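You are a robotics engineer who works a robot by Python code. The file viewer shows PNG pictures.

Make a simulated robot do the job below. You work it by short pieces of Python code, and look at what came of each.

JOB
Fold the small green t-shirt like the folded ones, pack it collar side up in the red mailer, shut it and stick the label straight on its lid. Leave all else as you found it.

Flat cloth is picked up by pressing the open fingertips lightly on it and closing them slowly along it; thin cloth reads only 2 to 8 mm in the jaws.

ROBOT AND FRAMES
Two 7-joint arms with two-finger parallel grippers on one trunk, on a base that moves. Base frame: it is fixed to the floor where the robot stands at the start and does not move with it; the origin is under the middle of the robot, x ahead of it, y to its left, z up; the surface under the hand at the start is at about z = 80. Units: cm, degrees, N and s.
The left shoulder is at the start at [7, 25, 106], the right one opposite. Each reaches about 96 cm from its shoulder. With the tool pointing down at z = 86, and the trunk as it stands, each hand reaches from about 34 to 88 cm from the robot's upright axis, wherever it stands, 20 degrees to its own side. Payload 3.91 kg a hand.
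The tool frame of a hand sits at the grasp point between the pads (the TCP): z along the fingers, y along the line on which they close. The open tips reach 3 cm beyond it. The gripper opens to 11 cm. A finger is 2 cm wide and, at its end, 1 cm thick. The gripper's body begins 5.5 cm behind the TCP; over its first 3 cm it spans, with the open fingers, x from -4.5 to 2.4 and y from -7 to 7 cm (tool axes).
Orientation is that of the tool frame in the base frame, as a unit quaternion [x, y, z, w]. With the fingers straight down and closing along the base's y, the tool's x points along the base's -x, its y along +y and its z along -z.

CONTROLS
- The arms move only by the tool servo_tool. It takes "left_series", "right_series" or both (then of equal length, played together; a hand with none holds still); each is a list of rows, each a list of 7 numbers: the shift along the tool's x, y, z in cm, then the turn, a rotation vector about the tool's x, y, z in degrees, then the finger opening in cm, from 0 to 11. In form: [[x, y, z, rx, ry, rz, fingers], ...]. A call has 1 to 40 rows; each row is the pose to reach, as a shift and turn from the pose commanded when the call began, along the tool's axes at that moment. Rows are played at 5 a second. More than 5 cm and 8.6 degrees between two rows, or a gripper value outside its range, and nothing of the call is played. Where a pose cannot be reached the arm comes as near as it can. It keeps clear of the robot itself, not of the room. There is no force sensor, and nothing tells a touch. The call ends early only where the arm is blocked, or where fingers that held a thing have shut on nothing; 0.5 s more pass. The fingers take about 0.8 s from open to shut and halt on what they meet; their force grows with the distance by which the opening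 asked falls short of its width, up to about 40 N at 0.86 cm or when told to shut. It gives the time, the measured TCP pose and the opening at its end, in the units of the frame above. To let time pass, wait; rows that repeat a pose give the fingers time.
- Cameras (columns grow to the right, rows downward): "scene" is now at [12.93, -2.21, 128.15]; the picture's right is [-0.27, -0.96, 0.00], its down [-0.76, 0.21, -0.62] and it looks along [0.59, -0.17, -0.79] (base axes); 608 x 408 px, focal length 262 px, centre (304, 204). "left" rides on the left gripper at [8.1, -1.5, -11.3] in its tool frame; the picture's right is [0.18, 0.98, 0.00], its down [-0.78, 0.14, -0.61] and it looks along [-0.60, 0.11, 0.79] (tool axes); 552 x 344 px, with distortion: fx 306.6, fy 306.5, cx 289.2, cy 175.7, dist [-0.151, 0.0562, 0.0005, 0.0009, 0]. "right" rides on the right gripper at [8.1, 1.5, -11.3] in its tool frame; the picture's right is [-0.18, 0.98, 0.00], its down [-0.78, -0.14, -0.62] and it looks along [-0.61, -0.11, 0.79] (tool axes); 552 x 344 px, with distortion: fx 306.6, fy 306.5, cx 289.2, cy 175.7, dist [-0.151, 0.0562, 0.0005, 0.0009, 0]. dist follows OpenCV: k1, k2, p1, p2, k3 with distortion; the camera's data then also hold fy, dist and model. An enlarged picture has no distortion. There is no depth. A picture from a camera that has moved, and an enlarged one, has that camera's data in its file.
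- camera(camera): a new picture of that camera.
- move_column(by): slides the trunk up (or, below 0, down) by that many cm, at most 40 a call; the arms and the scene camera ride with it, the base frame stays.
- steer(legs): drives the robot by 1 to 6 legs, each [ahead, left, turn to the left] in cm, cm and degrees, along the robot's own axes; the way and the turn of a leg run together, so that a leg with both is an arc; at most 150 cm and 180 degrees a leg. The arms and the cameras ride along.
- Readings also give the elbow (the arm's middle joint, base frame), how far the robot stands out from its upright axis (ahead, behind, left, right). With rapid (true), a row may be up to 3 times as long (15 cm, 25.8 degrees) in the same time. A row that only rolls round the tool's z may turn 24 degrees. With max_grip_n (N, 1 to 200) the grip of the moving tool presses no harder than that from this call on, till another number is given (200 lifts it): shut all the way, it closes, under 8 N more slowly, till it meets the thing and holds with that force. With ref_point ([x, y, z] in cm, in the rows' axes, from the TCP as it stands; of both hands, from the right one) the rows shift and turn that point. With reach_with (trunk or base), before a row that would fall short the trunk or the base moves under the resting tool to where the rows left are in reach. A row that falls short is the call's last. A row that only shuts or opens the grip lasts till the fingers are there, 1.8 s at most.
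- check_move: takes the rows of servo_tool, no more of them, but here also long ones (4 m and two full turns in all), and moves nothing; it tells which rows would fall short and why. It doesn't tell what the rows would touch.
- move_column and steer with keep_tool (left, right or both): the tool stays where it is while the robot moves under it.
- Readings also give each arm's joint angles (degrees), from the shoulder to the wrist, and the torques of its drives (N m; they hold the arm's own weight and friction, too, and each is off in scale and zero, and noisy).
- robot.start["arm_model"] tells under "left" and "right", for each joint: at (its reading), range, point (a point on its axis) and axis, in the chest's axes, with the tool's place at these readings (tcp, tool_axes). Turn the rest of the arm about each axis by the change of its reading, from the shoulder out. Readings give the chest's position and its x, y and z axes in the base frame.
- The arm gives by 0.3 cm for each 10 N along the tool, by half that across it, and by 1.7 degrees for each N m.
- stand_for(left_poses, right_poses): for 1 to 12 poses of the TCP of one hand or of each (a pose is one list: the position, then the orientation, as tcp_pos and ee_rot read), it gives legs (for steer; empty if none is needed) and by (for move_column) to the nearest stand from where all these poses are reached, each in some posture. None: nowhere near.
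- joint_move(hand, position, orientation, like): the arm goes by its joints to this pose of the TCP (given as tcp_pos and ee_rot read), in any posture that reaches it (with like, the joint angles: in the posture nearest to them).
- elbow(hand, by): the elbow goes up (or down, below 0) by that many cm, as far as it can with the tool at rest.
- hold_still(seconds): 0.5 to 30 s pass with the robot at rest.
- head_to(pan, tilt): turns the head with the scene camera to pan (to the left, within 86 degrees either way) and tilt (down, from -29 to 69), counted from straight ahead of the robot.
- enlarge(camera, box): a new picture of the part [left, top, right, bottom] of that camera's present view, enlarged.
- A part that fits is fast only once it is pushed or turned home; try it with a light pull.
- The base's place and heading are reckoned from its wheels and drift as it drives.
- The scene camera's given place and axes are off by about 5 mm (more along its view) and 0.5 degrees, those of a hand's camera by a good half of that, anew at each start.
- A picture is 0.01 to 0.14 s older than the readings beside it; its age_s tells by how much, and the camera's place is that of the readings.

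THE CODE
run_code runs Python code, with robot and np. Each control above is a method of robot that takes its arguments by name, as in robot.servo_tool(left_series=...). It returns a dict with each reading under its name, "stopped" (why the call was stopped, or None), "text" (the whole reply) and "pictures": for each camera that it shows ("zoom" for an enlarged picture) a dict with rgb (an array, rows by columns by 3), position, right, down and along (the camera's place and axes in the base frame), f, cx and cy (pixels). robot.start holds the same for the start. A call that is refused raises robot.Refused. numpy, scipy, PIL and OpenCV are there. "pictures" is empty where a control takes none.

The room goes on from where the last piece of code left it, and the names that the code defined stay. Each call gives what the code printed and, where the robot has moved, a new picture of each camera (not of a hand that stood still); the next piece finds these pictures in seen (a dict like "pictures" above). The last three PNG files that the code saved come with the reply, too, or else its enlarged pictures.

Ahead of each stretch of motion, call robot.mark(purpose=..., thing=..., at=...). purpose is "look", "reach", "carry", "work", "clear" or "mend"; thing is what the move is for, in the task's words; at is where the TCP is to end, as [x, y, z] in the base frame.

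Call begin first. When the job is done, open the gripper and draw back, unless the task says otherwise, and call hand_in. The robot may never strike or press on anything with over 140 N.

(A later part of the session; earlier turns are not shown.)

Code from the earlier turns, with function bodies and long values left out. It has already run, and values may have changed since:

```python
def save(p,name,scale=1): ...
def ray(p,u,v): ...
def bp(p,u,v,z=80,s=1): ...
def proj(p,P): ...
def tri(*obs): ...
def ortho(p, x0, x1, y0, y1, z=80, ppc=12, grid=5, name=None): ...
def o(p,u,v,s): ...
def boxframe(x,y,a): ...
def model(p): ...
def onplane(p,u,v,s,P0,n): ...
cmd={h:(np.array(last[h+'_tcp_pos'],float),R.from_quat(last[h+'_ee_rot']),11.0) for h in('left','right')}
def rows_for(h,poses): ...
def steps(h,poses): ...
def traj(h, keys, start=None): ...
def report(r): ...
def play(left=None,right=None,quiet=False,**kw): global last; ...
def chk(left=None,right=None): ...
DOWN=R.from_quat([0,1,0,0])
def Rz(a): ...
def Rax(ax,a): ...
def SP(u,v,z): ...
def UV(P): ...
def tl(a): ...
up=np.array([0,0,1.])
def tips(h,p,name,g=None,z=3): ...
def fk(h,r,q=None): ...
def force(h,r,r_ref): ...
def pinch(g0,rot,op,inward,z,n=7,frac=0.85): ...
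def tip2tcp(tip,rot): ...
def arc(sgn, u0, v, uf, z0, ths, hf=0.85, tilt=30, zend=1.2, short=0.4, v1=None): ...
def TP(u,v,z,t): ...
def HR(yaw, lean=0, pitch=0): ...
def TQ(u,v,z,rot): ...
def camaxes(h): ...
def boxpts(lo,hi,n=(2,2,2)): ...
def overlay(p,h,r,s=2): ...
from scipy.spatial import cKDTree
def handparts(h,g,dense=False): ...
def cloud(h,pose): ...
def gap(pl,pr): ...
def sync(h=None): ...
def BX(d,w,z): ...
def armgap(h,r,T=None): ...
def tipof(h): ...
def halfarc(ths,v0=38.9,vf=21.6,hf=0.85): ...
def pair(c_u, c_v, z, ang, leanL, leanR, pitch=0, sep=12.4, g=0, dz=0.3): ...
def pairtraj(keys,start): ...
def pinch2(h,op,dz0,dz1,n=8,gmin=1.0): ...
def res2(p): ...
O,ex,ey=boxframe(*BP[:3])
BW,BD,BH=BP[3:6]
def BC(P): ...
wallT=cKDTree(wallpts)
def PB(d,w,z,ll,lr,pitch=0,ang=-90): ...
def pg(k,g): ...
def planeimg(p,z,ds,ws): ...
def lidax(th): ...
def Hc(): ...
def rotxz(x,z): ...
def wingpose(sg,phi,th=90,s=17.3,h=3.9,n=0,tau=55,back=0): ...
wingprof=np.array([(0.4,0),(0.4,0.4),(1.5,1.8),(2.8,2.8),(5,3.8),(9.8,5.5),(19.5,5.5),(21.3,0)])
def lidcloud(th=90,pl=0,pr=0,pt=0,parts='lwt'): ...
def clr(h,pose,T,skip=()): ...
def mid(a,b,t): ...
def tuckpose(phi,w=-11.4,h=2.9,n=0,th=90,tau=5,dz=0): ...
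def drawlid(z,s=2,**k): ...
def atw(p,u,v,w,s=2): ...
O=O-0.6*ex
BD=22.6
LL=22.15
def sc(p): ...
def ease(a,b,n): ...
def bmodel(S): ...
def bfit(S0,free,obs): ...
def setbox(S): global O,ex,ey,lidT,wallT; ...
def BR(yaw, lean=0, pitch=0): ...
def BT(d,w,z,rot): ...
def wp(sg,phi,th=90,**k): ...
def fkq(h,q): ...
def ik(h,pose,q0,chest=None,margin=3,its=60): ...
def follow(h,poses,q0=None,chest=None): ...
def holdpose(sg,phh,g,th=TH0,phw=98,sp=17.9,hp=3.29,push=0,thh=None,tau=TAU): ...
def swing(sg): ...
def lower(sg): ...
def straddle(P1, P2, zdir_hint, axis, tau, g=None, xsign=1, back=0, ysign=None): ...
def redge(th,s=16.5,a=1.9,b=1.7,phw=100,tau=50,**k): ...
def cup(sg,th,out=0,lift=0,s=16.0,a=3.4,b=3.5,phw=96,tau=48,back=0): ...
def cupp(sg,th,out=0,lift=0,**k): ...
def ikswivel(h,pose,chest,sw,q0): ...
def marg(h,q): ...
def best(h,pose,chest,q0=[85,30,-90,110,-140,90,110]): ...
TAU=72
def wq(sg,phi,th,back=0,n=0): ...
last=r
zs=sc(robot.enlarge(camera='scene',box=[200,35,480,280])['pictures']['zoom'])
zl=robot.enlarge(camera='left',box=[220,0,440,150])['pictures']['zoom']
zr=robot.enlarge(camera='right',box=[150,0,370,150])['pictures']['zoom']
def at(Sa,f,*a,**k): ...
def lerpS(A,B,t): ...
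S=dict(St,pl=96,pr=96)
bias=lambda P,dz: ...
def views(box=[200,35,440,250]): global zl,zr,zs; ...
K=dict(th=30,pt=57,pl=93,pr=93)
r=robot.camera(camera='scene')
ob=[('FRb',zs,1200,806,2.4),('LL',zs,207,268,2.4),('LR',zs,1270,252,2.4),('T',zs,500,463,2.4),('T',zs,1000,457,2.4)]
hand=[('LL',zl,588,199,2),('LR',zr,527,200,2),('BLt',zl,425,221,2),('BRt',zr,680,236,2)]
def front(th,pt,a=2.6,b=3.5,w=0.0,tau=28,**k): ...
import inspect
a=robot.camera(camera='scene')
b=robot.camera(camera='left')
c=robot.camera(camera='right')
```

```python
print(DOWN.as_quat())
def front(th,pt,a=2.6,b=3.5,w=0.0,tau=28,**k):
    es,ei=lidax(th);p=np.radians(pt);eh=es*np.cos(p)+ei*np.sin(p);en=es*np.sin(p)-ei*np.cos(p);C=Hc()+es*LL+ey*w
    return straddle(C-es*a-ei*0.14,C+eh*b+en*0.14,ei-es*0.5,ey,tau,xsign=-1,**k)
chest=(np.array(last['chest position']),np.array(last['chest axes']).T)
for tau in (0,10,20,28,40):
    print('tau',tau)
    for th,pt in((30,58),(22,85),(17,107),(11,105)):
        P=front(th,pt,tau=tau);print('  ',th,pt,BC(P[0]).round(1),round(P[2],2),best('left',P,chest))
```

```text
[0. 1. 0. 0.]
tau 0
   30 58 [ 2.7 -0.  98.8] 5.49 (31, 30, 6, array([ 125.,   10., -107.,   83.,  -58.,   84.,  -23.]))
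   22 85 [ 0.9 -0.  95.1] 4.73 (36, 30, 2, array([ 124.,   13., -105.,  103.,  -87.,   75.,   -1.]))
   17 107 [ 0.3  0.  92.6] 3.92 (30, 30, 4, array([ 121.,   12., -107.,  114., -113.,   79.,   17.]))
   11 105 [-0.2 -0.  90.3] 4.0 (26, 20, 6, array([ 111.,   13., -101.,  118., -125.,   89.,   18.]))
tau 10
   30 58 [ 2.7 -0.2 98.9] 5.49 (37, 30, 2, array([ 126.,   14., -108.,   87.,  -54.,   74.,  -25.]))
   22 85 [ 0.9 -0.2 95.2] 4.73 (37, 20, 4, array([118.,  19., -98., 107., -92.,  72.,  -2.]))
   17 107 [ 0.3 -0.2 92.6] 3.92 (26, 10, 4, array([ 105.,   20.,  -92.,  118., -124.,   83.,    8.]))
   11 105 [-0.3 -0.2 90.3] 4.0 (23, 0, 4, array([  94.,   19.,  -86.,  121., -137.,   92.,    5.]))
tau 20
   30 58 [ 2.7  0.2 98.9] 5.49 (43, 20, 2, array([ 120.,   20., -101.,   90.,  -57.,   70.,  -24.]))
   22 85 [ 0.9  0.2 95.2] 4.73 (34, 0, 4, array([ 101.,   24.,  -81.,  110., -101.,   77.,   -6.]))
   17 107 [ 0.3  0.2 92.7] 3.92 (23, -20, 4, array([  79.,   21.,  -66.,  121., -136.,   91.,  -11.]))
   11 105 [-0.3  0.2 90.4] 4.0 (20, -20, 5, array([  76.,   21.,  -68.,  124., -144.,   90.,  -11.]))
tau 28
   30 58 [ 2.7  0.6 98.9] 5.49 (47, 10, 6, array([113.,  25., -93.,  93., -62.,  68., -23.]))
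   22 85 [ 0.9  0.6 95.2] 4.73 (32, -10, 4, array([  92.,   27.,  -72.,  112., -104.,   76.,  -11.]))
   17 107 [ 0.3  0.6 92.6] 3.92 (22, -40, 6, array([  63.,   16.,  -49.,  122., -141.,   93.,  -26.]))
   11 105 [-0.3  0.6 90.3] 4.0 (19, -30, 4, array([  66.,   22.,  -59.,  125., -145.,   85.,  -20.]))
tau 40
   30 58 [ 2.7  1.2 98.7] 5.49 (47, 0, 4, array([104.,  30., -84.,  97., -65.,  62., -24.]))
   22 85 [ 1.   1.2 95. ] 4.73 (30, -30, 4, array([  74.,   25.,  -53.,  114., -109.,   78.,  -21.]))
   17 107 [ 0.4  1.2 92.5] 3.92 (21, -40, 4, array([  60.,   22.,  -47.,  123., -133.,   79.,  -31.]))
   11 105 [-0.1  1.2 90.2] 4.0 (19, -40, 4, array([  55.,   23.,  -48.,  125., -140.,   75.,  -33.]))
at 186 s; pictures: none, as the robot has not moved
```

```python
def front(th,pt,a=2.6,b=3.5,w=0.0,tau=0,**k):
    es,ei=lidax(th);p=np.radians(pt);eh=es*np.cos(p)+ei*np.sin(p);en=es*np.sin(p)-ei*np.cos(p);C=Hc()+es*LL+ey*w
    return straddle(C-es*a-ei*0.14,C+eh*b+en*0.14,ei-es*0.5,ey,tau,xsign=-1,**k)
r0=cmd['left'][1];F=front(30,60,back=0.5);F2=front(30,60,back=2.5)
A=wq(1,94,30,back=3.4);tipA=BC(A[0]+3*A[1].apply([0,0,1]));print(tipA)
keys=[(3,A[0]-up*0.2,A[1],1.4),
      (3,*BT(tipA[0]-0.3,tipA[1]+4.8,tipA[2]+0.1,mid(r0,F[1],0.05)),1.4),
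      (4,*BT(1.0,19.5,98.0,mid(r0,F[1],0.27)),2.5),
      (6,*BT(2.0,10.5,102.0,mid(r0,F[1],0.66)),4.5),
      (6,F2[0],F2[1],F[2]),
      (3,*F)]
st=(cmd['left'][0],r0,1.4)
L=[st]+traj('left',keys,start=st)
T1=cKDTree(lidcloud(30,91,94,60,'lt'));T2=cKDTree(lidcloud(30,91,94,60,'w'))
fo=follow('left',L)
for P,f in zip(L,fo): print(BC(P[0]+3*P[1].apply([0,0,1])).round(1),round(P[2],1),clr('left',P,T1),clr('left',P,T2),clr('left',P,wallT),gap(P,cmd['right']),f[0].round(0),round(f[1],2))
print(steps('left',L));chk(left=L)
```

```text
[ 1.91 13.48 91.89]
[ 5.2 13.6 91.3] 1.4 (0.84, 'f1') (0.43, 'f2') (3.96, 'f2') (np.float64(14.16), 'body', 'body') [ 110.   32. -113.  132. -161.   93.  115.] 0.0
[ 4.1 13.5 91.4] 1.4 (0.95, 'f1') (0.39, 'f2') (4.07, 'f2') (np.float64(14.13), 'body', 'body') [ 110.   31. -113.  134. -161.   95.  115.] 0.0
[ 2.7 13.4 91.5] 1.4 (1.06, 'f1') (0.45, 'f2') (4.21, 'f2') (np.float64(14.1), 'body', 'body') [ 110.   31. -112.  136. -160.   97.  116.] 0.0
[ 1.9 13.5 91.7] 1.4 (1.11, 'f1') (1.09, 'f2') (4.37, 'f2') (np.float64(14.16), 'body', 'body') [ 111.   31. -112.  137. -159.   98.  116.] 0.0
[ 1.8 14.6 91.8] 1.4 (1.15, 'f1') (1.08, 'f1') (4.55, 'f2') (np.float64(15.43), 'body', 'body') [ 111.   34. -112.  138. -160.   96.  115.] 0.0
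[ 1.7 16.8 91.9] 1.4 (2.48, 'f1') (1.73, 'f1') (4.71, 'f1') (np.float64(17.8), 'body', 'body') [ 113.   38. -114.  140. -160.   92.  112.] 0.0
[ 1.6 18.3 92. ] 1.4 (3.7, 'f1') (3.03, 'f1') (4.99, 'f1') (np.float64(19.58), 'body', 'body') [ 114.   43. -114.  141. -159.   88.  108.] 0.13
[ 1.5 18.8 92.9] 1.7 (3.81, 'f1') (3.49, 'f1') (5.89, 'f1') (np.float64(20.6), 'body', 'body') [ 116.   46. -113.  141. -155.   82.  102.] 0.29
[ 1.3 19.3 94.6] 2.0 (3.74, 'f1') (3.99, 'f1') (7.58, 'f1') (np.float64(21.52), 'body', 'body') [ 121.   49. -112.  141. -147.   75.   94.] 0.0
[ 1.2 19.5 96.5] 2.2 (3.86, 'f1') (4.46, 'f1') (9.42, 'f1') (np.float64(22.42), 'body', 'body') [ 126.   52. -112.  139. -137.   68.   83.] 0.0
[ 1.  19.5 98. ] 2.5 (4.15, 'f1') (4.87, 'f1') (10.75, 'f1') (np.float64(23.14), 'body', 'body') [ 131.   53. -112.  137. -127.   63.   71.] 0.0
[ 1. 19. 99.] 2.8 (4.21, 'f1') (5.01, 'f1') (11.54, 'f1') (np.float64(23.3), 'body', 'body') [ 134.   53. -112.  134. -117.   60.   61.] 0.0
[  1.1  17.8 100. ] 3.2 (4.06, 'f1') (5.08, 'f1') (12.3, 'f1') (np.float64(22.89), 'body', 'body') [ 136.   50. -112.  130. -107.   58.   49.] 0.0
[  1.3  16.1 100.8] 3.5 (3.98, 'f1') (5.16, 'f1') (13.09, 'f1') (np.float64(21.55), 'f1', 'body') [ 137.   47. -111.  125.  -97.   58.   38.] 0.0
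[  1.6  14.2 101.5] 3.8 (4.34, 'f1') (5.4, 'f1') (13.77, 'f1') (np.float64(19.86), 'f1', 'body') [ 137.   43. -110.  120.  -88.   59.   28.] 0.0
[  1.8  12.2 101.9] 4.2 (4.73, 'f1') (5.32, 'f2') (14.22, 'f1') (np.float64(18.17), 'f1', 'body') [ 136.   39. -108.  115.  -80.   62.   19.] 0.0
[  2.   10.5 102. ] 4.5 (4.87, 'f1') (5.6, 'f2') (14.37, 'f1') (np.float64(16.61), 'f1', 'body') [ 135.   35. -107.  110.  -75.   65.   11.] 0.0
[  2.1   8.6 101.7] 4.7 (4.73, 'f1') (6.18, 'f2') (14.22, 'f1') (np.float64(14.92), 'f1', 'body') [ 133.   31. -106.  105.  -70.   69.    4.] 0.0
[  2.2   6.3 101.2] 4.8 (4.31, 'f2') (7.47, 'f2') (13.88, 'f1') (np.float64(12.87), 'f1', 'body') [ 132.   25. -105.   99.  -66.   74.   -3.] 0.0
[  2.4   4.  100.5] 5.0 (3.74, 'f2') (9.27, 'f2') (13.43, 'f1') (np.float64(10.79), 'f1', 'body') [ 130.   20. -104.   93.  -62.   78.  -11.] 0.0
[ 2.5  2.  99.7] 5.1 (3.17, 'f2') (11.11, 'f2') (12.92, 'f1') (np.float64(8.96), 'f1', 'body') [ 128.   15. -104.   88.  -60.   83.  -17.] 0.0
[ 2.6  0.6 98.9] 5.3 (2.62, 'f2') (12.51, 'f2') (12.36, 'f1') (np.float64(7.6), 'f1', 'body') [ 126.   11. -104.   84.  -59.   86.  -21.] 0.0
[ 2.7 -0.  98.3] 5.4 (2.12, 'f2') (13.02, 'f2') (11.76, 'f1') (np.float64(6.95), 'f1', 'body') [ 126.   10. -104.   82.  -59.   87.  -22.] 0.0
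[ 2.8 -0.  97.5] 5.4 (1.51, 'f2') (12.94, 'f2') (11.01, 'f1') (np.float64(6.77), 'f1', 'body') [ 125.   10. -105.   83.  -59.   86.  -22.] 0.0
[ 2.8 -0.  96.7] 5.4 (0.86, 'f2') (12.88, 'f2') (10.23, 'f1') (np.float64(6.67), 'f1', 'body') [ 125.   10. -105.   83.  -60.   86.  -22.] 0.0
[ 2.8 -0.  96.3] 5.4 (0.49, 'f2') (12.85, 'f2') (9.76, 'f1') (np.float64(6.65), 'f1', 'body') [ 124.   10. -105.   84.  -60.   85.  -22.] 0.0
(np.float64(2.574386444673454), np.float64(8.438096129072322))
every row is in reach
at 186 s; pictures: scene
```

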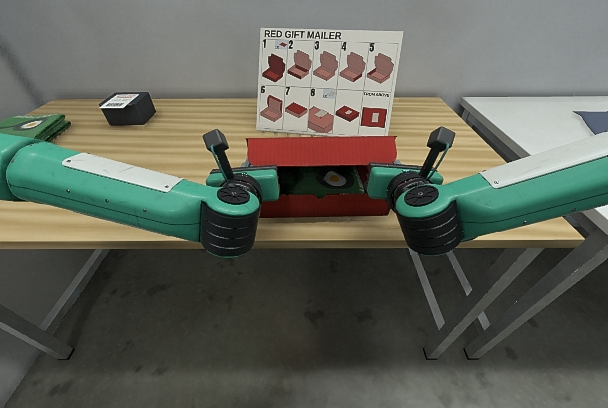

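```python
robot.mark(purpose='reach',thing='front edge and tuck flap of the mailer lid',at=[float(x) for x in F[0]])
r=play(left=L,max_grip_n=60)
K=dict(th=30,pt=60,pl=91,pr=94)
zs=sc(robot.enlarge(camera='scene',box=[220,90,420,240])['pictures']['zoom']);save(drawlid(zs,s=2,**K),'a.png')
zl=robot.camera(camera='left')['pictures']['left'];save(drawlid(zl,**K),'b.png')
zr=robot.camera(camera='right')['pictures']['right'];save(drawlid(zr,**K),'c.png')
```

```text
left pos [ 34.25 -45.03  99.36] err [-0.26 -0.17  0.1 ] rot err 0.2 open 5.45 elbow [21.8, -9.29, 117.51] 
   q [121.6, 11.2, -100.3, 84.5, -63.5, 88.4, -19.3] tau [20.65, 0.9, 5.85, -3.62, -0.13, -0.18, -0.06]
right pos [ 32.73 -58.19  91.87] err [-0.2   0.02 -0.04] rot err 0.7 open 0.22 elbow [7.7, -88.7, 112.1] 
   q [120.4, 40.1, -125.5, 137.2, -164.5, 84.4, 119.8] tau [23.43, -4.34, 6.94, -2.06, -0.5, 0.41, 0.17]
t 192.4 stopped None chest [-21.67, -35.99, 97.02] [-22.23, -35.56, -5.7]
at 192 s; pictures: scene, left, a.png, b.png, c.png
```

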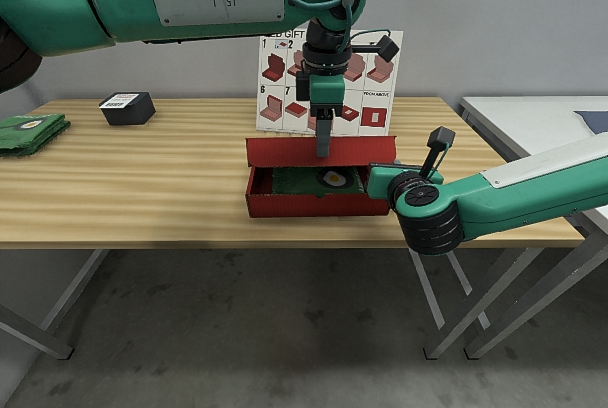

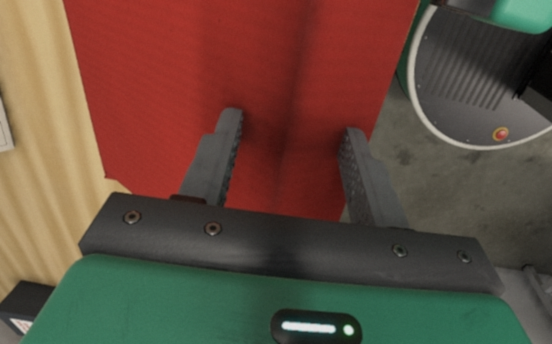

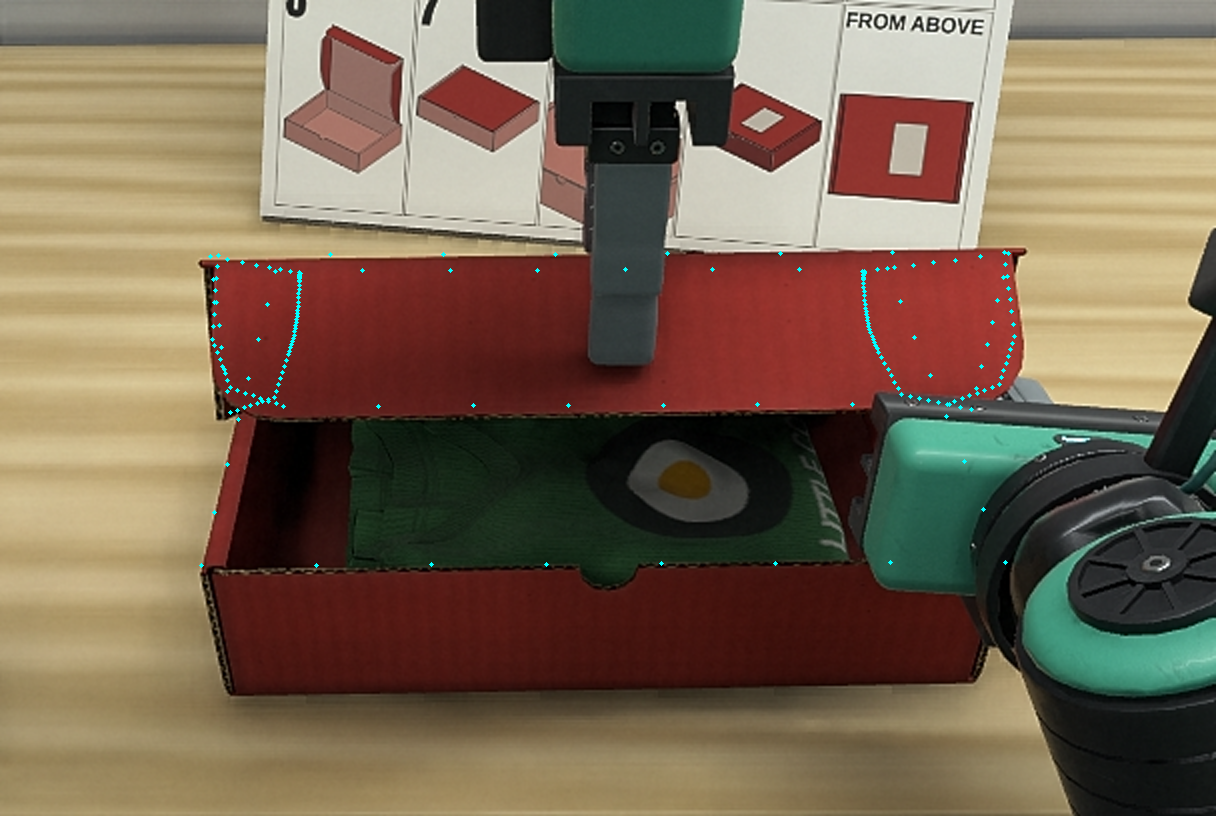

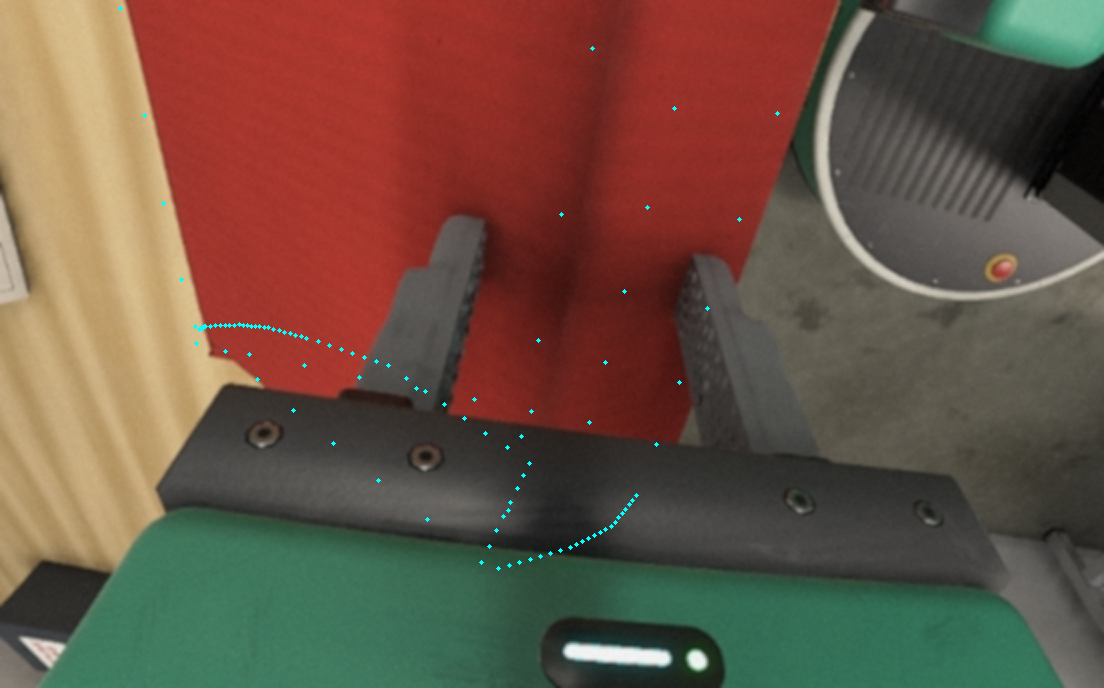

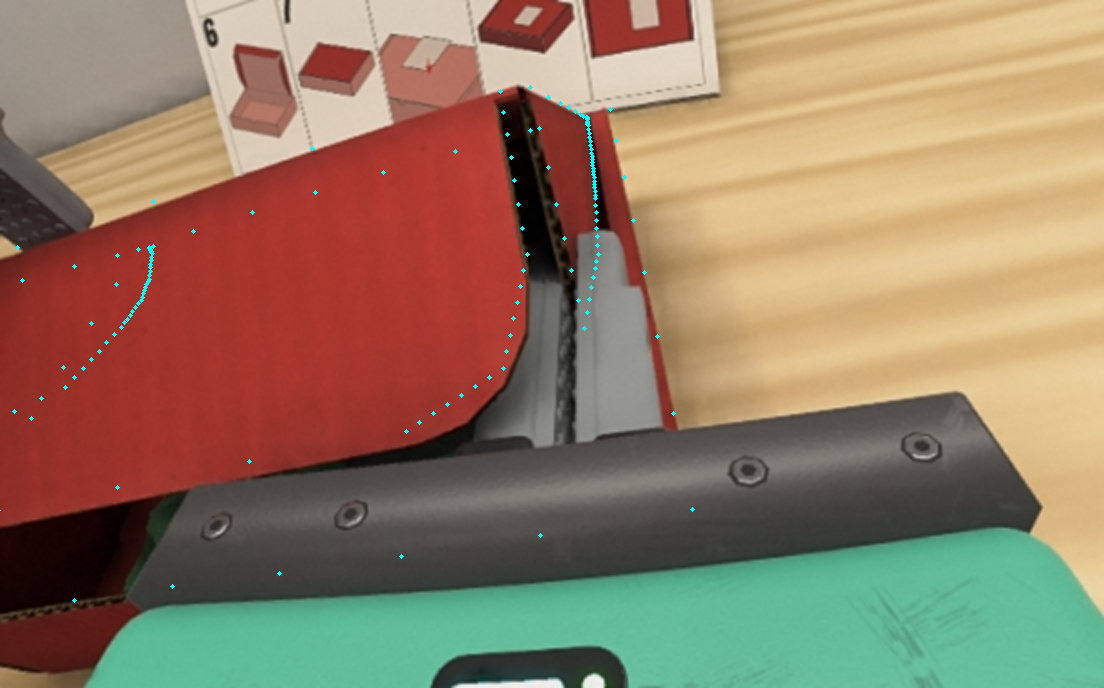

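```python
chest=(np.array(last['chest position']),np.array(last['chest axes']).T)
for yaw in(0,180):
    for pit in(-12,12):
        q=BR(yaw,0,pit);P=BT(24.2,0,83,q);print(yaw,pit,'z axis',(q.apply([0,0,1])@np.c_[ex,ey,up]).round(2),'x',(q.apply([1,0,0])@np.c_[ex,ey,up]).round(2),best('right',P,chest),clr('right',(*P,9),wallT))
r0=cmd['right'][1];qB=BR(180,0,12);print((r0.inv()*qB).magnitude()*57.3)
```

```text
0 -12 z axis [-0.21  0.   -0.98] x [-0.98  0.    0.21] None (0.64, 'f1')
0 12 z axis [ 0.21 -0.   -0.98] x [-0.98  0.   -0.21] (3, 60, 3, array([ 117.,   -4., -144.,   52.,  -39.,   63., -146.])) (0.07, 'f2')
180 -12 z axis [-0.21  0.   -0.98] x [ 0.98 -0.   -0.21] None (0.64, 'f2')
180 12 z axis [ 0.21 -0.   -0.98] x [ 0.98 -0.    0.21] (30, 10, 2, array([100.,   7., -98.,  52., -87.,  82.,  45.])) (0.07, 'f1')
66.1407883908177
at 192 s; pictures: none, as the robot has not moved
```

```python
A=wq(-1,94.5,30,back=3.4);tipA=BC(A[0]+3*A[1].apply([0,0,1]));print(tipA)
keys=[(3,A[0]-up*0.2,A[1],1.4),
      (3,*BT(tipA[0]-0.1,tipA[1]-4.6,tipA[2]+0.1,mid(r0,qB,0.06)),1.4),
      (4,*BT(5.0,-20.0,96.0,mid(r0,qB,0.35)),3),
      (5,*BT(18,-17,96.0,mid(r0,qB,0.75)),6),
      (5,*BT(25.0,-4.5,91.0,qB),9),
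      (3,*BT(25.1,-0.3,85.5,qB),9),
      (3,*BT(24.45,0,83,qB),9)]
st=(cmd['right'][0],r0,1.4)
Rr=[st]+traj('right',keys,start=st)
F=front(29.6,60)
LL_=traj('left',[(2,*F)])
Rr=[cmd['right']]+Rr
T1=cKDTree(lidcloud(30,91,91,60,'lt'));T2=cKDTree(lidcloud(30,91,91,60,'w'))
fo=follow('right',Rr);cl=cKDTree(cloud('left',F)[0])
for P,f in zip(Rr,fo):
    wr=P[0]+P[1].apply([0,0,-19.2]);fa=cl.query(np.linspace(wr,f[3],30))[0].min()
    print(BC(P[0]+3*P[1].apply([0,0,1])).round(1),round(P[2],1),clr('right',P,T1),clr('right',P,T2),clr('right',P,wallT),gap(F,P),'forearm',round(fa,1),'maxd',BC(cloud('right',P)[0])[:,0].max().round(1),f[0].round(0),round(f[1],2))
print(steps('right',Rr));chk(left=LL_+[LL_[-1]]*(len(Rr)-2),right=Rr)
```

```text
[  1.91 -13.43  91.9 ]
[  5.2 -13.5  91.3] 0 (0.86, 'f2') (0.24, 'f1') (4.01, 'f1') (np.float64(6.63), 'f1', 'body') forearm 18.1 maxd 5.5 [ 133.   30. -140.  136. -161.   79.  135.] 0.0
[  5.2 -13.5  91.3] 1.4 (0.82, 'f2') (0.38, 'f1') (3.95, 'f1') (np.float64(6.63), 'f1', 'body') forearm 18.1 maxd 5.5 [ 133.   30. -140.  136. -161.   79.  135.] 0.0
[  4.2 -13.5  91.4] 1.4 (0.92, 'f2') (0.37, 'f1') (4.06, 'f1') (np.float64(6.88), 'f1', 'body') forearm 18.8 maxd 4.5 [ 134.   30. -140.  138. -161.   80.  135.] 0.0
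[  2.8 -13.4  91.5] 1.4 (1.04, 'f2') (0.4, 'f1') (4.2, 'f1') (np.float64(7.43), 'f1', 'body') forearm 19.7 maxd 3.1 [ 134.   30. -140.  140. -160.   82.  135.] 0.0
[  1.9 -13.4  91.7] 1.4 (1.07, 'f2') (1.07, 'f1') (4.36, 'f1') (np.float64(7.89), 'f1', 'body') forearm 20.4 maxd 2.2 [ 134.   30. -139.  141. -159.   83.  135.] 0.23
[  1.7 -14.4  91.8] 1.4 (1.03, 'f2') (1.15, 'f2') (4.54, 'f1') (np.float64(8.8), 'f1', 'body') forearm 20.9 maxd 2.0 [ 134.   33. -139.  141. -159.   81.  133.] 0.61
[  1.8 -16.5  91.9] 1.4 (2.12, 'f2') (1.46, 'f2') (4.75, 'f2') (np.float64(10.5), 'f1', 'body') forearm 21.8 maxd 2.1 [ 135.   39. -139.  141. -160.   78.  128.] 0.93
[  1.8 -18.   92. ] 1.4 (3.33, 'f2') (2.7, 'f2') (5.03, 'f2') (np.float64(11.74), 'body', 'body') forearm 22.4 maxd 2.2 [ 135.   44. -138.  141. -158.   74.  123.] 0.93
[  2.1 -18.8  92.7] 1.8 (3.61, 'f2') (3.2, 'f2') (5.88, 'f2') (np.float64(11.8), 'body', 'body') forearm 22.2 maxd 2.5 [ 139.   47. -138.  141. -153.   70.  118.] 0.26
[  2.9 -19.5  94. ] 2.2 (3.87, 'f2') (3.55, 'f2') (7.32, 'f2') (np.float64(11.57), 'body', 'body') forearm 21.5 maxd 3.4 [ 144.   48. -138.  139. -144.   64.  112.] 0.0
[  3.9 -19.9  95.3] 2.6 (3.59, 'f2') (3.66, 'f2') (8.67, 'f2') (np.float64(9.64), 'cam', 'body') forearm 19.7 maxd 4.5 [ 148.   47. -139.  134. -131.   58.  104.] 0.0
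[  5. -20.  96.] 3.0 (3.39, 'f2') (3.52, 'f2') (9.32, 'f2') (np.float64(8.02), 'cam', 'body') forearm 17.8 maxd 5.7 [ 150.   45. -139.  129. -120.   54.   96.] 0.0
[  6.8 -19.7  96.1] 3.6 (2.79, 'f2') (2.93, 'f2') (9.33, 'f2') (np.float64(6.26), 'cam', 'body') forearm 15.2 maxd 7.5 [ 150.   42. -140.  124. -110.   51.   88.] 0.0
[  9.5 -19.2  96.1] 4.2 (2.35, 'f2') (2.48, 'f2') (9.31, 'f2') (np.float64(4.39), 'cam', 'body') forearm 11.8 maxd 10.3 [ 148.   39. -139.  116.  -98.   49.   77.] 0.0
[ 12.6 -18.6  96.1] 4.8 (3.02, 'f2') (3.06, 'f2') (9.33, 'f2') (np.float64(3.11), 'cam', 'ball') forearm 8.8 maxd 13.4 [ 144.   35. -137.  106.  -87.   50.   66.] 0.0
[ 15.6 -17.8  96.1] 5.4 (4.33, 'f2') (4.32, 'f2') (9.33, 'f2') (np.float64(2.23), 'cam', 'ball') forearm 8.0 maxd 16.5 [ 139.   31. -135.   97.  -77.   53.   57.] 0.0
[ 18. -17.  96.] 6.0 (5.47, 'f2') (5.47, 'f2') (9.32, 'f2') (np.float64(2.61), 'cam', 'ball') forearm 8.4 maxd 20.0 [ 135.   28. -133.   88.  -71.   57.   49.] 0.0
[ 20.  -15.5  95.6] 6.6 (6.15, 'f2') (6.37, 'f2') (9.22, 'f2') (np.float64(3.61), 'cam', 'ball') forearm 9.2 maxd 23.4 [ 131.   24. -130.   80.  -66.   62.   44.] 0.0
[ 21.8 -12.9  94.8] 7.2 (6.38, 'f2') (6.83, 'f1') (8.28, 'f1') (np.float64(5.2), 'cam', 'ball') forearm 9.0 maxd 26.7 [ 127.   19. -128.   70.  -62.   67.   40.] 0.0
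[23.4 -9.8 93.6] 7.8 (6.17, 'f1') (6.17, 'f1') (7.1, 'f1') (np.float64(7.49), 'cam', 'ball') forearm 7.7 maxd 29.5 [ 123.   14. -127.   61.  -58.   71.   37.] 0.0
[24.5 -6.8 92.3] 8.4 (5.64, 'f1') (5.91, 'f1') (5.92, 'f1') (np.float64(7.81), 'body', 'ball') forearm 5.6 maxd 31.5 [ 119.    8. -126.   53.  -56.   75.   35.] 0.0
[25.  -4.5 91. ] 9.0 (4.76, 'f1') (6.06, 'f1') (4.76, 'f2') (np.float64(7.65), 'body', 'ball') forearm 3.6 maxd 32.3 [ 116.    5. -126.   48.  -56.   76.   34.] 0.0
[25.1 -2.7 89.3] 9.0 (3.3, 'f2') (6.48, 'f1') (3.19, 'f1') (np.float64(7.2), 'body', 'ball') forearm 2.0 maxd 32.4 [ 115.    3. -126.   48.  -56.   75.   35.] 0.0
[25.1 -1.1 87.2] 9.0 (1.84, 'f2') (7.45, 'f1') (1.68, 'f1') (np.float64(7.03), 'body', 'ball') forearm 1.5 maxd 32.4 [ 113.    2. -126.   47.  -56.   73.   37.] 0.0
[25.1 -0.3 85.5] 9.0 (1.45, 'f1') (8.14, 'f1') (1.29, 'f1') (np.float64(6.88), 'body', 'ball') forearm 1.7 maxd 32.4 [ 112.    1. -126.   48.  -57.   72.   38.] 0.0
[24.9 -0.1 84.4] 9.0 (1.07, 'f2') (8.23, 'f1') (0.91, 'f2') (np.float64(6.62), 'body', 'ball') forearm 2.0 maxd 32.2 [ 112.    1. -127.   49.  -57.   71.   38.] 0.0
[24.6 -0.  83.5] 9.0 (0.59, 'f1') (8.26, 'f1') (0.43, 'f1') (np.float64(6.26), 'body', 'ball') forearm 2.3 maxd 31.9 [ 112.    1. -127.   50.  -57.   70.   39.] 0.0
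[24.4  0.  83. ] 9.0 (0.31, 'f1') (8.27, 'f2') (0.17, 'f2') (np.float64(6.02), 'body', 'ball') forearm 2.5 maxd 31.7 [ 112.    1. -127.   51.  -57.   69.   40.] 0.0
(np.float64(3.731590267200922), np.float64(5.683894334373556))
every row is in reach
at 192 s; pictures: scene
```

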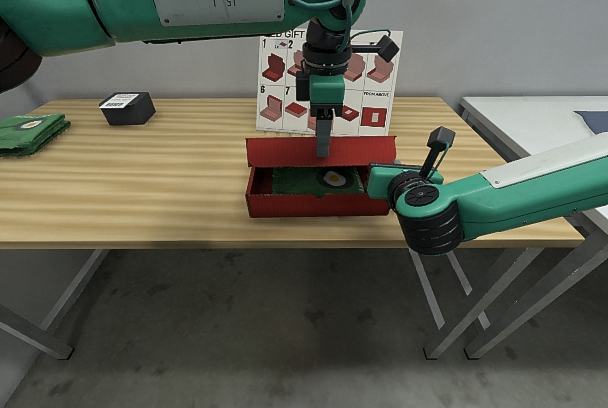

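```python
def armgap(PL,PR,q0=None):
    q,e,er,el=ik('right',PR,q0 if q0 is not None else [112,1,-127,51,-57,69,40]);wr=PR[0]+PR[1].apply([0,0,-19.2])
    return round(cKDTree(cloud('left',PL)[0]).query(np.linspace(wr,el,30))[0].min(),1),BC(el).round(0),q.round(0)
for lean in(0,15,25,35):
    q=Rax(ey,-12)*Rax(ex,lean)*BR(180,0,0)
    P=(*BT(24.3,0,83.4,q),7)
    print('lean',lean,(q.apply([0,0,1])@np.c_[ex,ey,up]).round(2),best('right',P,chest),BC(cloud('right',P)[0])[:,2].min().round(1))
    for tau in(0,15,28):
        print('    tau',tau,armgap(front(30,60,tau=tau),P),gap(front(30,60,tau=tau),P))
```

```text
lean 0 [ 0.21  0.   -0.98] (30, 10, 2, array([100.,   7., -97.,  51., -87.,  83.,  44.])) 83.2
    tau 0 (np.float64(2.2), array([-10., -21., 111.]), array([ 112.,    2., -127.,   51.,  -57.,   69.,   40.])) (np.float64(5.77), 'body', 'ball')
    tau 15 (np.float64(5.6), array([-10., -21., 111.]), array([ 112.,    2., -127.,   51.,  -57.,   69.,   40.])) (np.float64(5.77), 'body', 'ball')
    tau 28 (np.float64(7.7), array([-10., -21., 111.]), array([ 112.,    2., -127.,   51.,  -57.,   69.,   40.])) (np.float64(5.87), 'body', 'ball')
lean 15 [ 0.2   0.26 -0.94] (37, 0, 2, array([ 95.,  14., -88.,  57., -84.,  76.,  41.])) 82.0
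    tau 0 (np.float64(6.9), array([-10., -27., 110.]), array([ 110.,   10., -121.,   57.,  -53.,   61.,   35.])) (np.float64(6.44), 'body', 'ball')
    tau 15 (np.float64(10.3), array([-10., -27., 110.]), array([ 110.,   10., -121.,   57.,  -53.,   61.,   35.])) (np.float64(6.97), 'body', 'ball')
    tau 28 (np.float64(12.4), array([-10., -27., 110.]), array([ 110.,   10., -121.,   57.,  -53.,   61.,   35.])) (np.float64(7.85), 'body', 'ball')
lean 25 [ 0.19  0.42 -0.89] (41, 0, 2, array([ 94.,  18., -89.,  59., -75.,  69.,  36.])) 81.3
    tau 0 (np.float64(10.4), array([-10., -30., 108.]), array([ 107.,   15., -116.,   59.,  -49.,   57.,   29.])) (np.float64(8.16), 'body', 'ball')
    tau 15 (np.float64(13.8), array([-10., -30., 108.]), array([ 107.,   15., -116.,   59.,  -49.,   57.,   29.])) (np.float64(9.06), 'body', 'ball')
    tau 28 (np.float64(15.5), array([-10., -30., 108.]), array([ 107.,   15., -116.,   59.,  -49.,   57.,   29.])) (np.float64(10.27), 'body', 'ball')
lean 35 [ 0.17  0.57 -0.8 ] (44, 0, 2, array([ 93.,  21., -89.,  59., -66.,  63.,  30.])) 80.6
    tau 0 (np.float64(14.0), array([-10., -33., 105.]), array([ 103.,   19., -111.,   59.,  -45.,   55.,   23.])) (np.float64(10.71), 'body', 'ball')
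    tau 15 (np.float64(17.1), array([-10., -33., 105.]), array([ 103.,   19., -111.,   59.,  -45.,   55.,   23.])) (np.float64(11.28), 'f2', 'back')
    tau 28 (np.float64(17.5), array([-10., -33., 105.]), array([ 103.,   19., -111.,   59.,  -45.,   55.,   23.])) (np.float64(11.42), 'f2', 'back')
at 192 s; pictures: none, as the robot has not moved
```

```python
qB=Rax(ey,-12)*Rax(ex,28)*BR(180,0,0)
keys=[(3,A[0]-up*0.2,A[1],1.4),
      (3,*BT(tipA[0]+0.1,tipA[1]-4.6,tipA[2]+0.1,mid(r0,qB,0.06)),1.4),
      (4,*BT(6.0,-20.0,95.0,mid(r0,qB,0.38)),3),
      (4,*BT(18,-15.5,94.0,mid(r0,qB,0.78)),5),
      (4,*BT(25.0,-4.5,89.5,qB),6),
      (3,*BT(25.1,0.7,85.0,qB),6),
      (3,*BT(24.4,1.6,83.2,qB),6)]
Rr=[cmd['right'],st]+traj('right',keys,start=st)
fo=follow('right',Rr)
for P,f in zip(Rr,fo):
    wr=P[0]+P[1].apply([0,0,-19.2]);fa=cl.query(np.linspace(wr,f[3],30))[0].min()
    print(BC(P[0]+3*P[1].apply([0,0,1])).round(1),round(P[2],1),clr('right',P,T1),clr('right',P,T2),clr('right',P,wallT),gap(F,P),'forearm',round(fa,1),'maxd',BC(cloud('right',P)[0])[:,0].max().round(1),BC(cloud('right',P)[0])[:,2].min().round(1),round(f[1],2))
print(steps('right',Rr));chk(left=LL_+[LL_[-1]]*(len(Rr)-2),right=Rr)
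```

```text
[  5.2 -13.5  91.3] 0 (0.86, 'f2') (0.24, 'f1') (4.01, 'f1') (np.float64(6.63), 'f1', 'body') forearm 18.1 maxd 5.5 88.7 0.0
[  5.2 -13.5  91.3] 1.4 (0.82, 'f2') (0.38, 'f1') (3.95, 'f1') (np.float64(6.63), 'f1', 'body') forearm 18.1 maxd 5.5 88.7 0.0
[  4.2 -13.5  91.4] 1.4 (0.92, 'f2') (0.37, 'f1') (4.06, 'f1') (np.float64(6.89), 'f1', 'body') forearm 18.8 maxd 4.4 88.8 0.0
[  2.7 -13.4  91.5] 1.4 (1.05, 'f2') (0.42, 'f1') (4.2, 'f1') (np.float64(7.46), 'f1', 'body') forearm 19.8 maxd 3.0 88.9 0.0
[  1.9 -13.4  91.7] 1.4 (1.07, 'f2') (1.07, 'f1') (4.36, 'f1') (np.float64(7.89), 'f1', 'body') forearm 20.4 maxd 2.2 89.1 0.23
[  1.8 -14.4  91.8] 1.4 (1.01, 'f2') (1.07, 'f2') (4.54, 'f1') (np.float64(8.77), 'f1', 'body') forearm 20.8 maxd 2.1 89.3 0.55
[  1.9 -16.4  91.9] 1.4 (2.1, 'f2') (1.33, 'f2') (4.75, 'f2') (np.float64(10.54), 'f1', 'body') forearm 21.9 maxd 2.2 89.6 0.84
[  2. -18.  92.] 1.4 (3.38, 'f2') (2.62, 'f2') (5.06, 'f2') (np.float64(11.91), 'body', 'body') forearm 22.7 maxd 2.3 90.0 0.84
[  2.4 -18.9  92.6] 1.8 (3.85, 'f2') (3.23, 'f2') (5.89, 'f2') (np.float64(12.3), 'body', 'body') forearm 22.9 maxd 2.7 91.2 0.12
[  3.3 -19.6  93.7] 2.2 (4.02, 'f2') (3.61, 'f2') (7.19, 'f2') (np.float64(11.94), 'cam', 'body') forearm 22.6 maxd 3.8 92.5 0.0
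[  4.6 -20.   94.7] 2.6 (3.81, 'f2') (3.75, 'f2') (8.35, 'f2') (np.float64(10.3), 'cam', 'body') forearm 21.1 maxd 5.2 93.4 0.0
[  6. -20.  95.] 3.0 (3.47, 'f2') (3.51, 'f2') (8.78, 'f2') (np.float64(9.22), 'cam', 'body') forearm 19.4 maxd 6.8 93.7 0.0
[  8.2 -19.4  94.8] 3.5 (2.54, 'f2') (2.67, 'f2') (8.58, 'f2') (np.float64(8.02), 'cam', 'body') forearm 17.0 maxd 9.2 93.4 0.0
[ 11.6 -18.3  94.5] 4.0 (1.87, 'f2') (1.97, 'f2') (8.27, 'f2') (np.float64(7.41), 'cam', 'body') forearm 14.6 maxd 12.7 93.0 0.0
[ 15.1 -16.9  94.2] 4.5 (3.01, 'f2') (3.04, 'f2') (7.73, 'f1') (np.float64(7.9), 'cam', 'body') forearm 13.8 maxd 16.3 92.6 0.0
[ 18.  -15.5  94. ] 5.0 (4.36, 'f2') (4.42, 'f2') (6.92, 'f1') (np.float64(8.37), 'cam', 'ball') forearm 14.2 maxd 21.0 92.2 0.0
[ 20.4 -13.4  93.4] 5.2 (4.05, 'f1') (4.12, 'f1') (5.56, 'f1') (np.float64(8.87), 'cam', 'ball') forearm 14.6 maxd 25.0 91.6 0.0
[ 22.6 -10.3  92.3] 5.5 (3.38, 'f1') (3.37, 'f1') (4.12, 'f1') (np.float64(9.78), 'cam', 'ball') forearm 14.5 maxd 28.8 90.3 0.0
[24.3 -7.1 90.9] 5.8 (2.92, 'f1') (4.35, 'f1') (2.82, 'f1') (np.float64(10.95), 'cam', 'ball') forearm 13.4 maxd 31.6 88.9 0.0
[25.  -4.5 89.5] 6.0 (2.32, 'f1') (5.85, 'f1') (2.16, 'f1') (np.float64(11.47), 'cam', 'ball') forearm 12.0 maxd 32.7 87.4 0.0
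[25.1 -2.4 88. ] 6.0 (1.98, 'f1') (5.22, 'body') (1.82, 'f1') (np.float64(10.99), 'body', 'ball') forearm 10.8 maxd 32.8 85.9 0.0
[25.1 -0.4 86.3] 6.0 (1.66, 'f1') (5.27, 'body') (1.5, 'f1') (np.float64(9.81), 'body', 'ball') forearm 10.1 maxd 32.9 84.2 0.0
[25.1  0.7 85. ] 6.0 (1.35, 'f1') (5.54, 'body') (1.19, 'f1') (np.float64(9.13), 'body', 'ball') forearm 9.8 maxd 32.8 82.9 0.0
[24.9  1.2 84.2] 6.0 (0.99, 'f2') (5.45, 'body') (0.83, 'f2') (np.float64(8.79), 'body', 'ball') forearm 9.9 maxd 32.6 82.1 0.0
[24.6  1.4 83.6] 6.0 (0.56, 'f2') (5.28, 'body') (0.4, 'f2') (np.float64(8.46), 'body', 'ball') forearm 10.0 maxd 32.3 81.5 0.0
[24.4  1.6 83.2] 6.0 (0.32, 'f1') (5.17, 'body') (0.16, 'f1') (np.float64(8.29), 'body', 'ball') forearm 10.0 maxd 32.1 81.1 0.0
(np.float64(4.030473893749027), np.float64(7.799430104133138))
every row is in reach
at 192 s; pictures: scene
```

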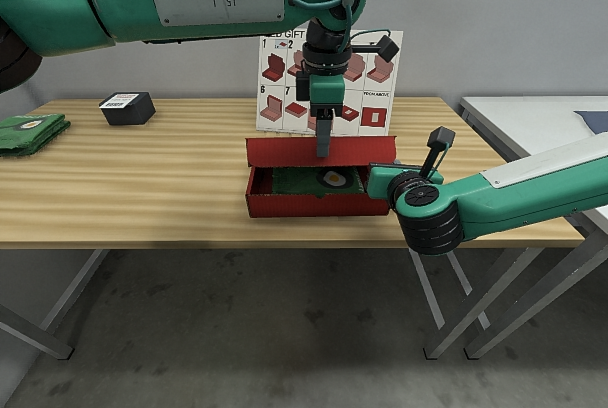

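```python
robot.mark(purpose='reach',thing='back wall of the mailer, to steady it',at=[float(x) for x in Rr[-1][0]])
r=play(left=LL_,right=Rr[:20],max_grip_n=60)
K=dict(th=30,pt=60,pl=91,pr=91)
def look3(box=[220,90,420,240]):
    global zs,zl,zr
    zs=sc(robot.enlarge(camera='scene',box=box)['pictures']['zoom']);save(drawlid(zs,s=2,**K),'a.png')
    zl=robot.camera(camera='left')['pictures']['left'];save(drawlid(zl,**K),'b.png')
    zr=robot.camera(camera='right')['pictures']['right'];save(drawlid(zr,**K),'c.png')
look3()
```

```text
left pos [ 34.27 -45.02  98.68] err [-0.2  -0.17  0.06] rot err 0.1 open 5.45 elbow [21.88, -9.09, 117.4] 
   q [121.4, 11.5, -100.6, 85.7, -64.3, 87.4, -18.5] tau [21.36, 1.74, 6.74, -3.9, -0.07, -0.08, -0.1]
right pos [ 55.61 -52.78  92.22] err [-0.08  0.06  0.13] rot err 0.2 open 6.05 elbow [17.52, -77.6, 107.81] 
   q [107.1, 21.0, -105.6, 58.0, -53.7, 65.7, 27.7] tau [39.77, -1.38, 9.05, -3.71, 0.2, -0.43, 0.03]
t 197.6 stopped None chest [-21.58, -36.0, 97.09] [-22.23, -35.55, -5.6]
at 198 s; pictures: scene, right, left, a.png, b.png, c.png
```

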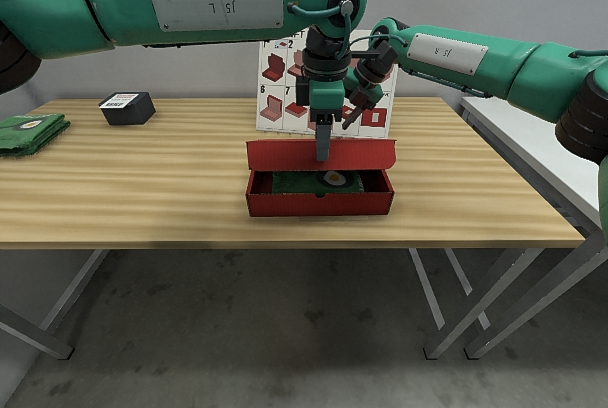

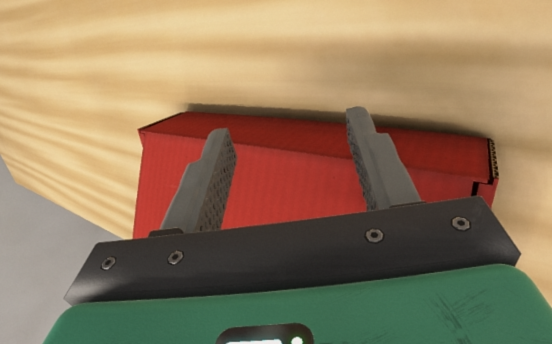

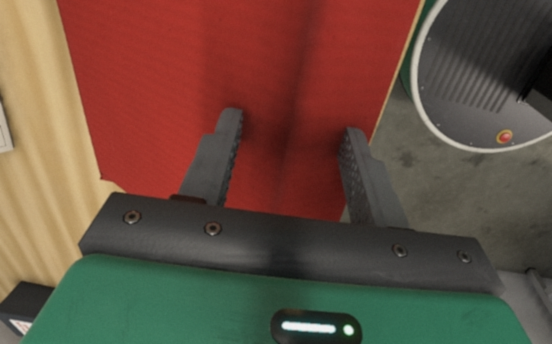

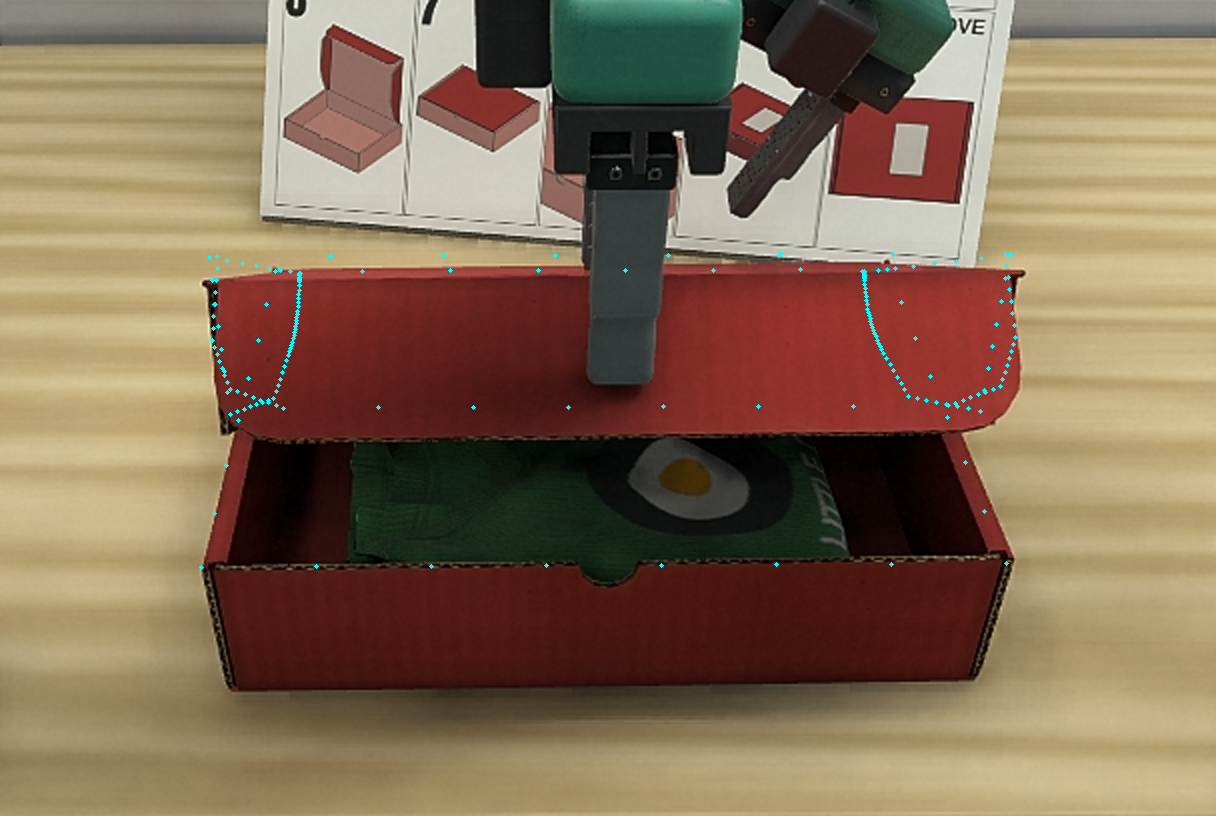

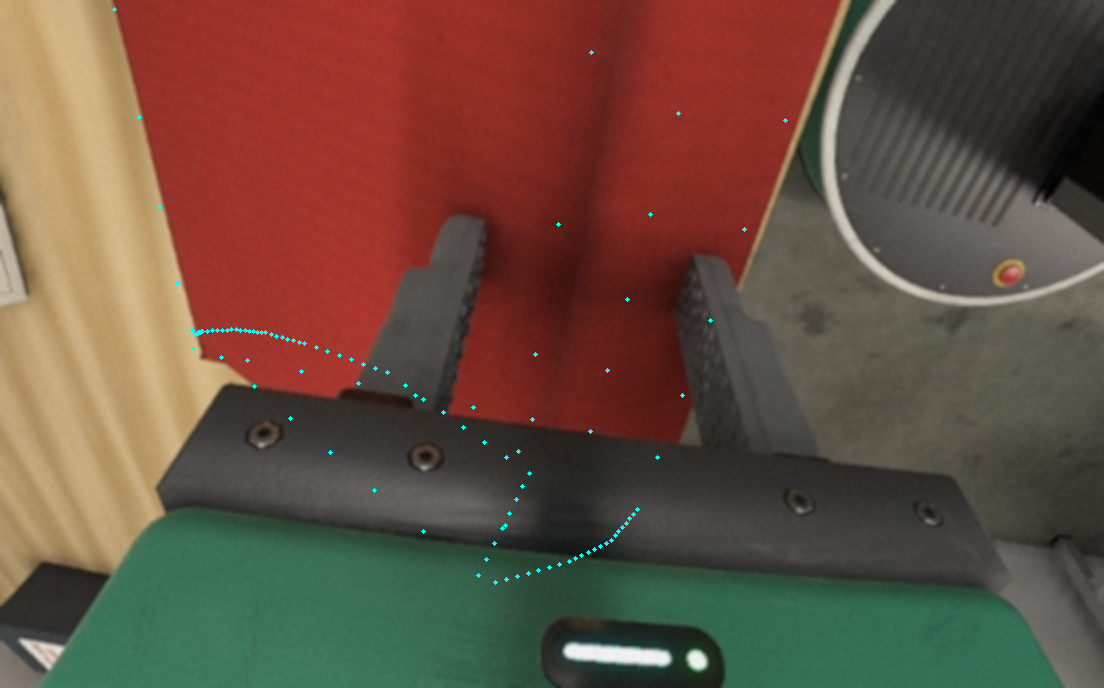

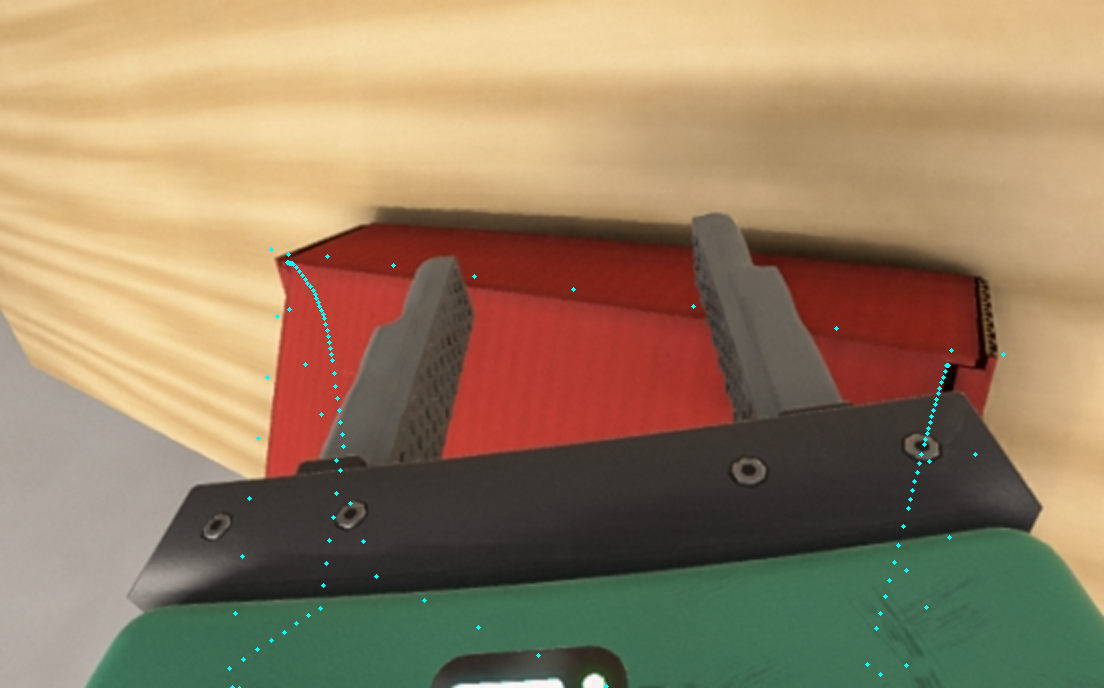

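```python
S0=dict(d=2.0,w=0,yaw=0,th=28,pt=60,pl=91,pr=91)
ob_s=[('FLb',zs,228,690,2),('FRb',zs,980,679,2),('FLt',zs,205,565,2),('FRt',zs,1013,556,2),('LL',zs,203,282,2),('LR',zs,1025,272,2),('T',zs,600,437,2)]
ob_r=[('BLb',zr,372,224,2),('BRb',zr,990,279,2),('BLt',zr,276,259,2),('BRt',zr,997,357,2)]
bfit(S0,['d','w','yaw','th','pt'],ob_s)
bfit(dict(S0,z=0),['d','w','yaw','z'],ob_r)
bfit(S0,['d','w','yaw'],ob_r);
```

```text
{'d': 2.04, 'w': -0.24, 'yaw': 0.8, 'th': 28.1, 'pt': 63.66, 'pl': 91.0, 'pr': 91.0} 
 [ 0.09 -0.07 -0.21 -0.05  0.08  0.19 -0.1   0.14  0.13 -0.04  0.01  0.03 -0.  ]
{'d': 1.6, 'w': -0.23, 'yaw': 0.65, 'th': 28.0, 'pt': 60.0, 'pl': 91.0, 'pr': 91.0, 'z': -0.23} 
 [-0.15 -0.02 -0.06 -0.01  0.14  0.01  0.08  0.02]
{'d': 1.66, 'w': -0.31, 'yaw': 0.75, 'th': 28.0, 'pt': 60.0, 'pl': 91.0, 'pr': 91.0} 
 [-0.31  0.02  0.02 -0.01 -0.05  0.07  0.17  0.06]
at 198 s; pictures: none, as the robot has not moved
```

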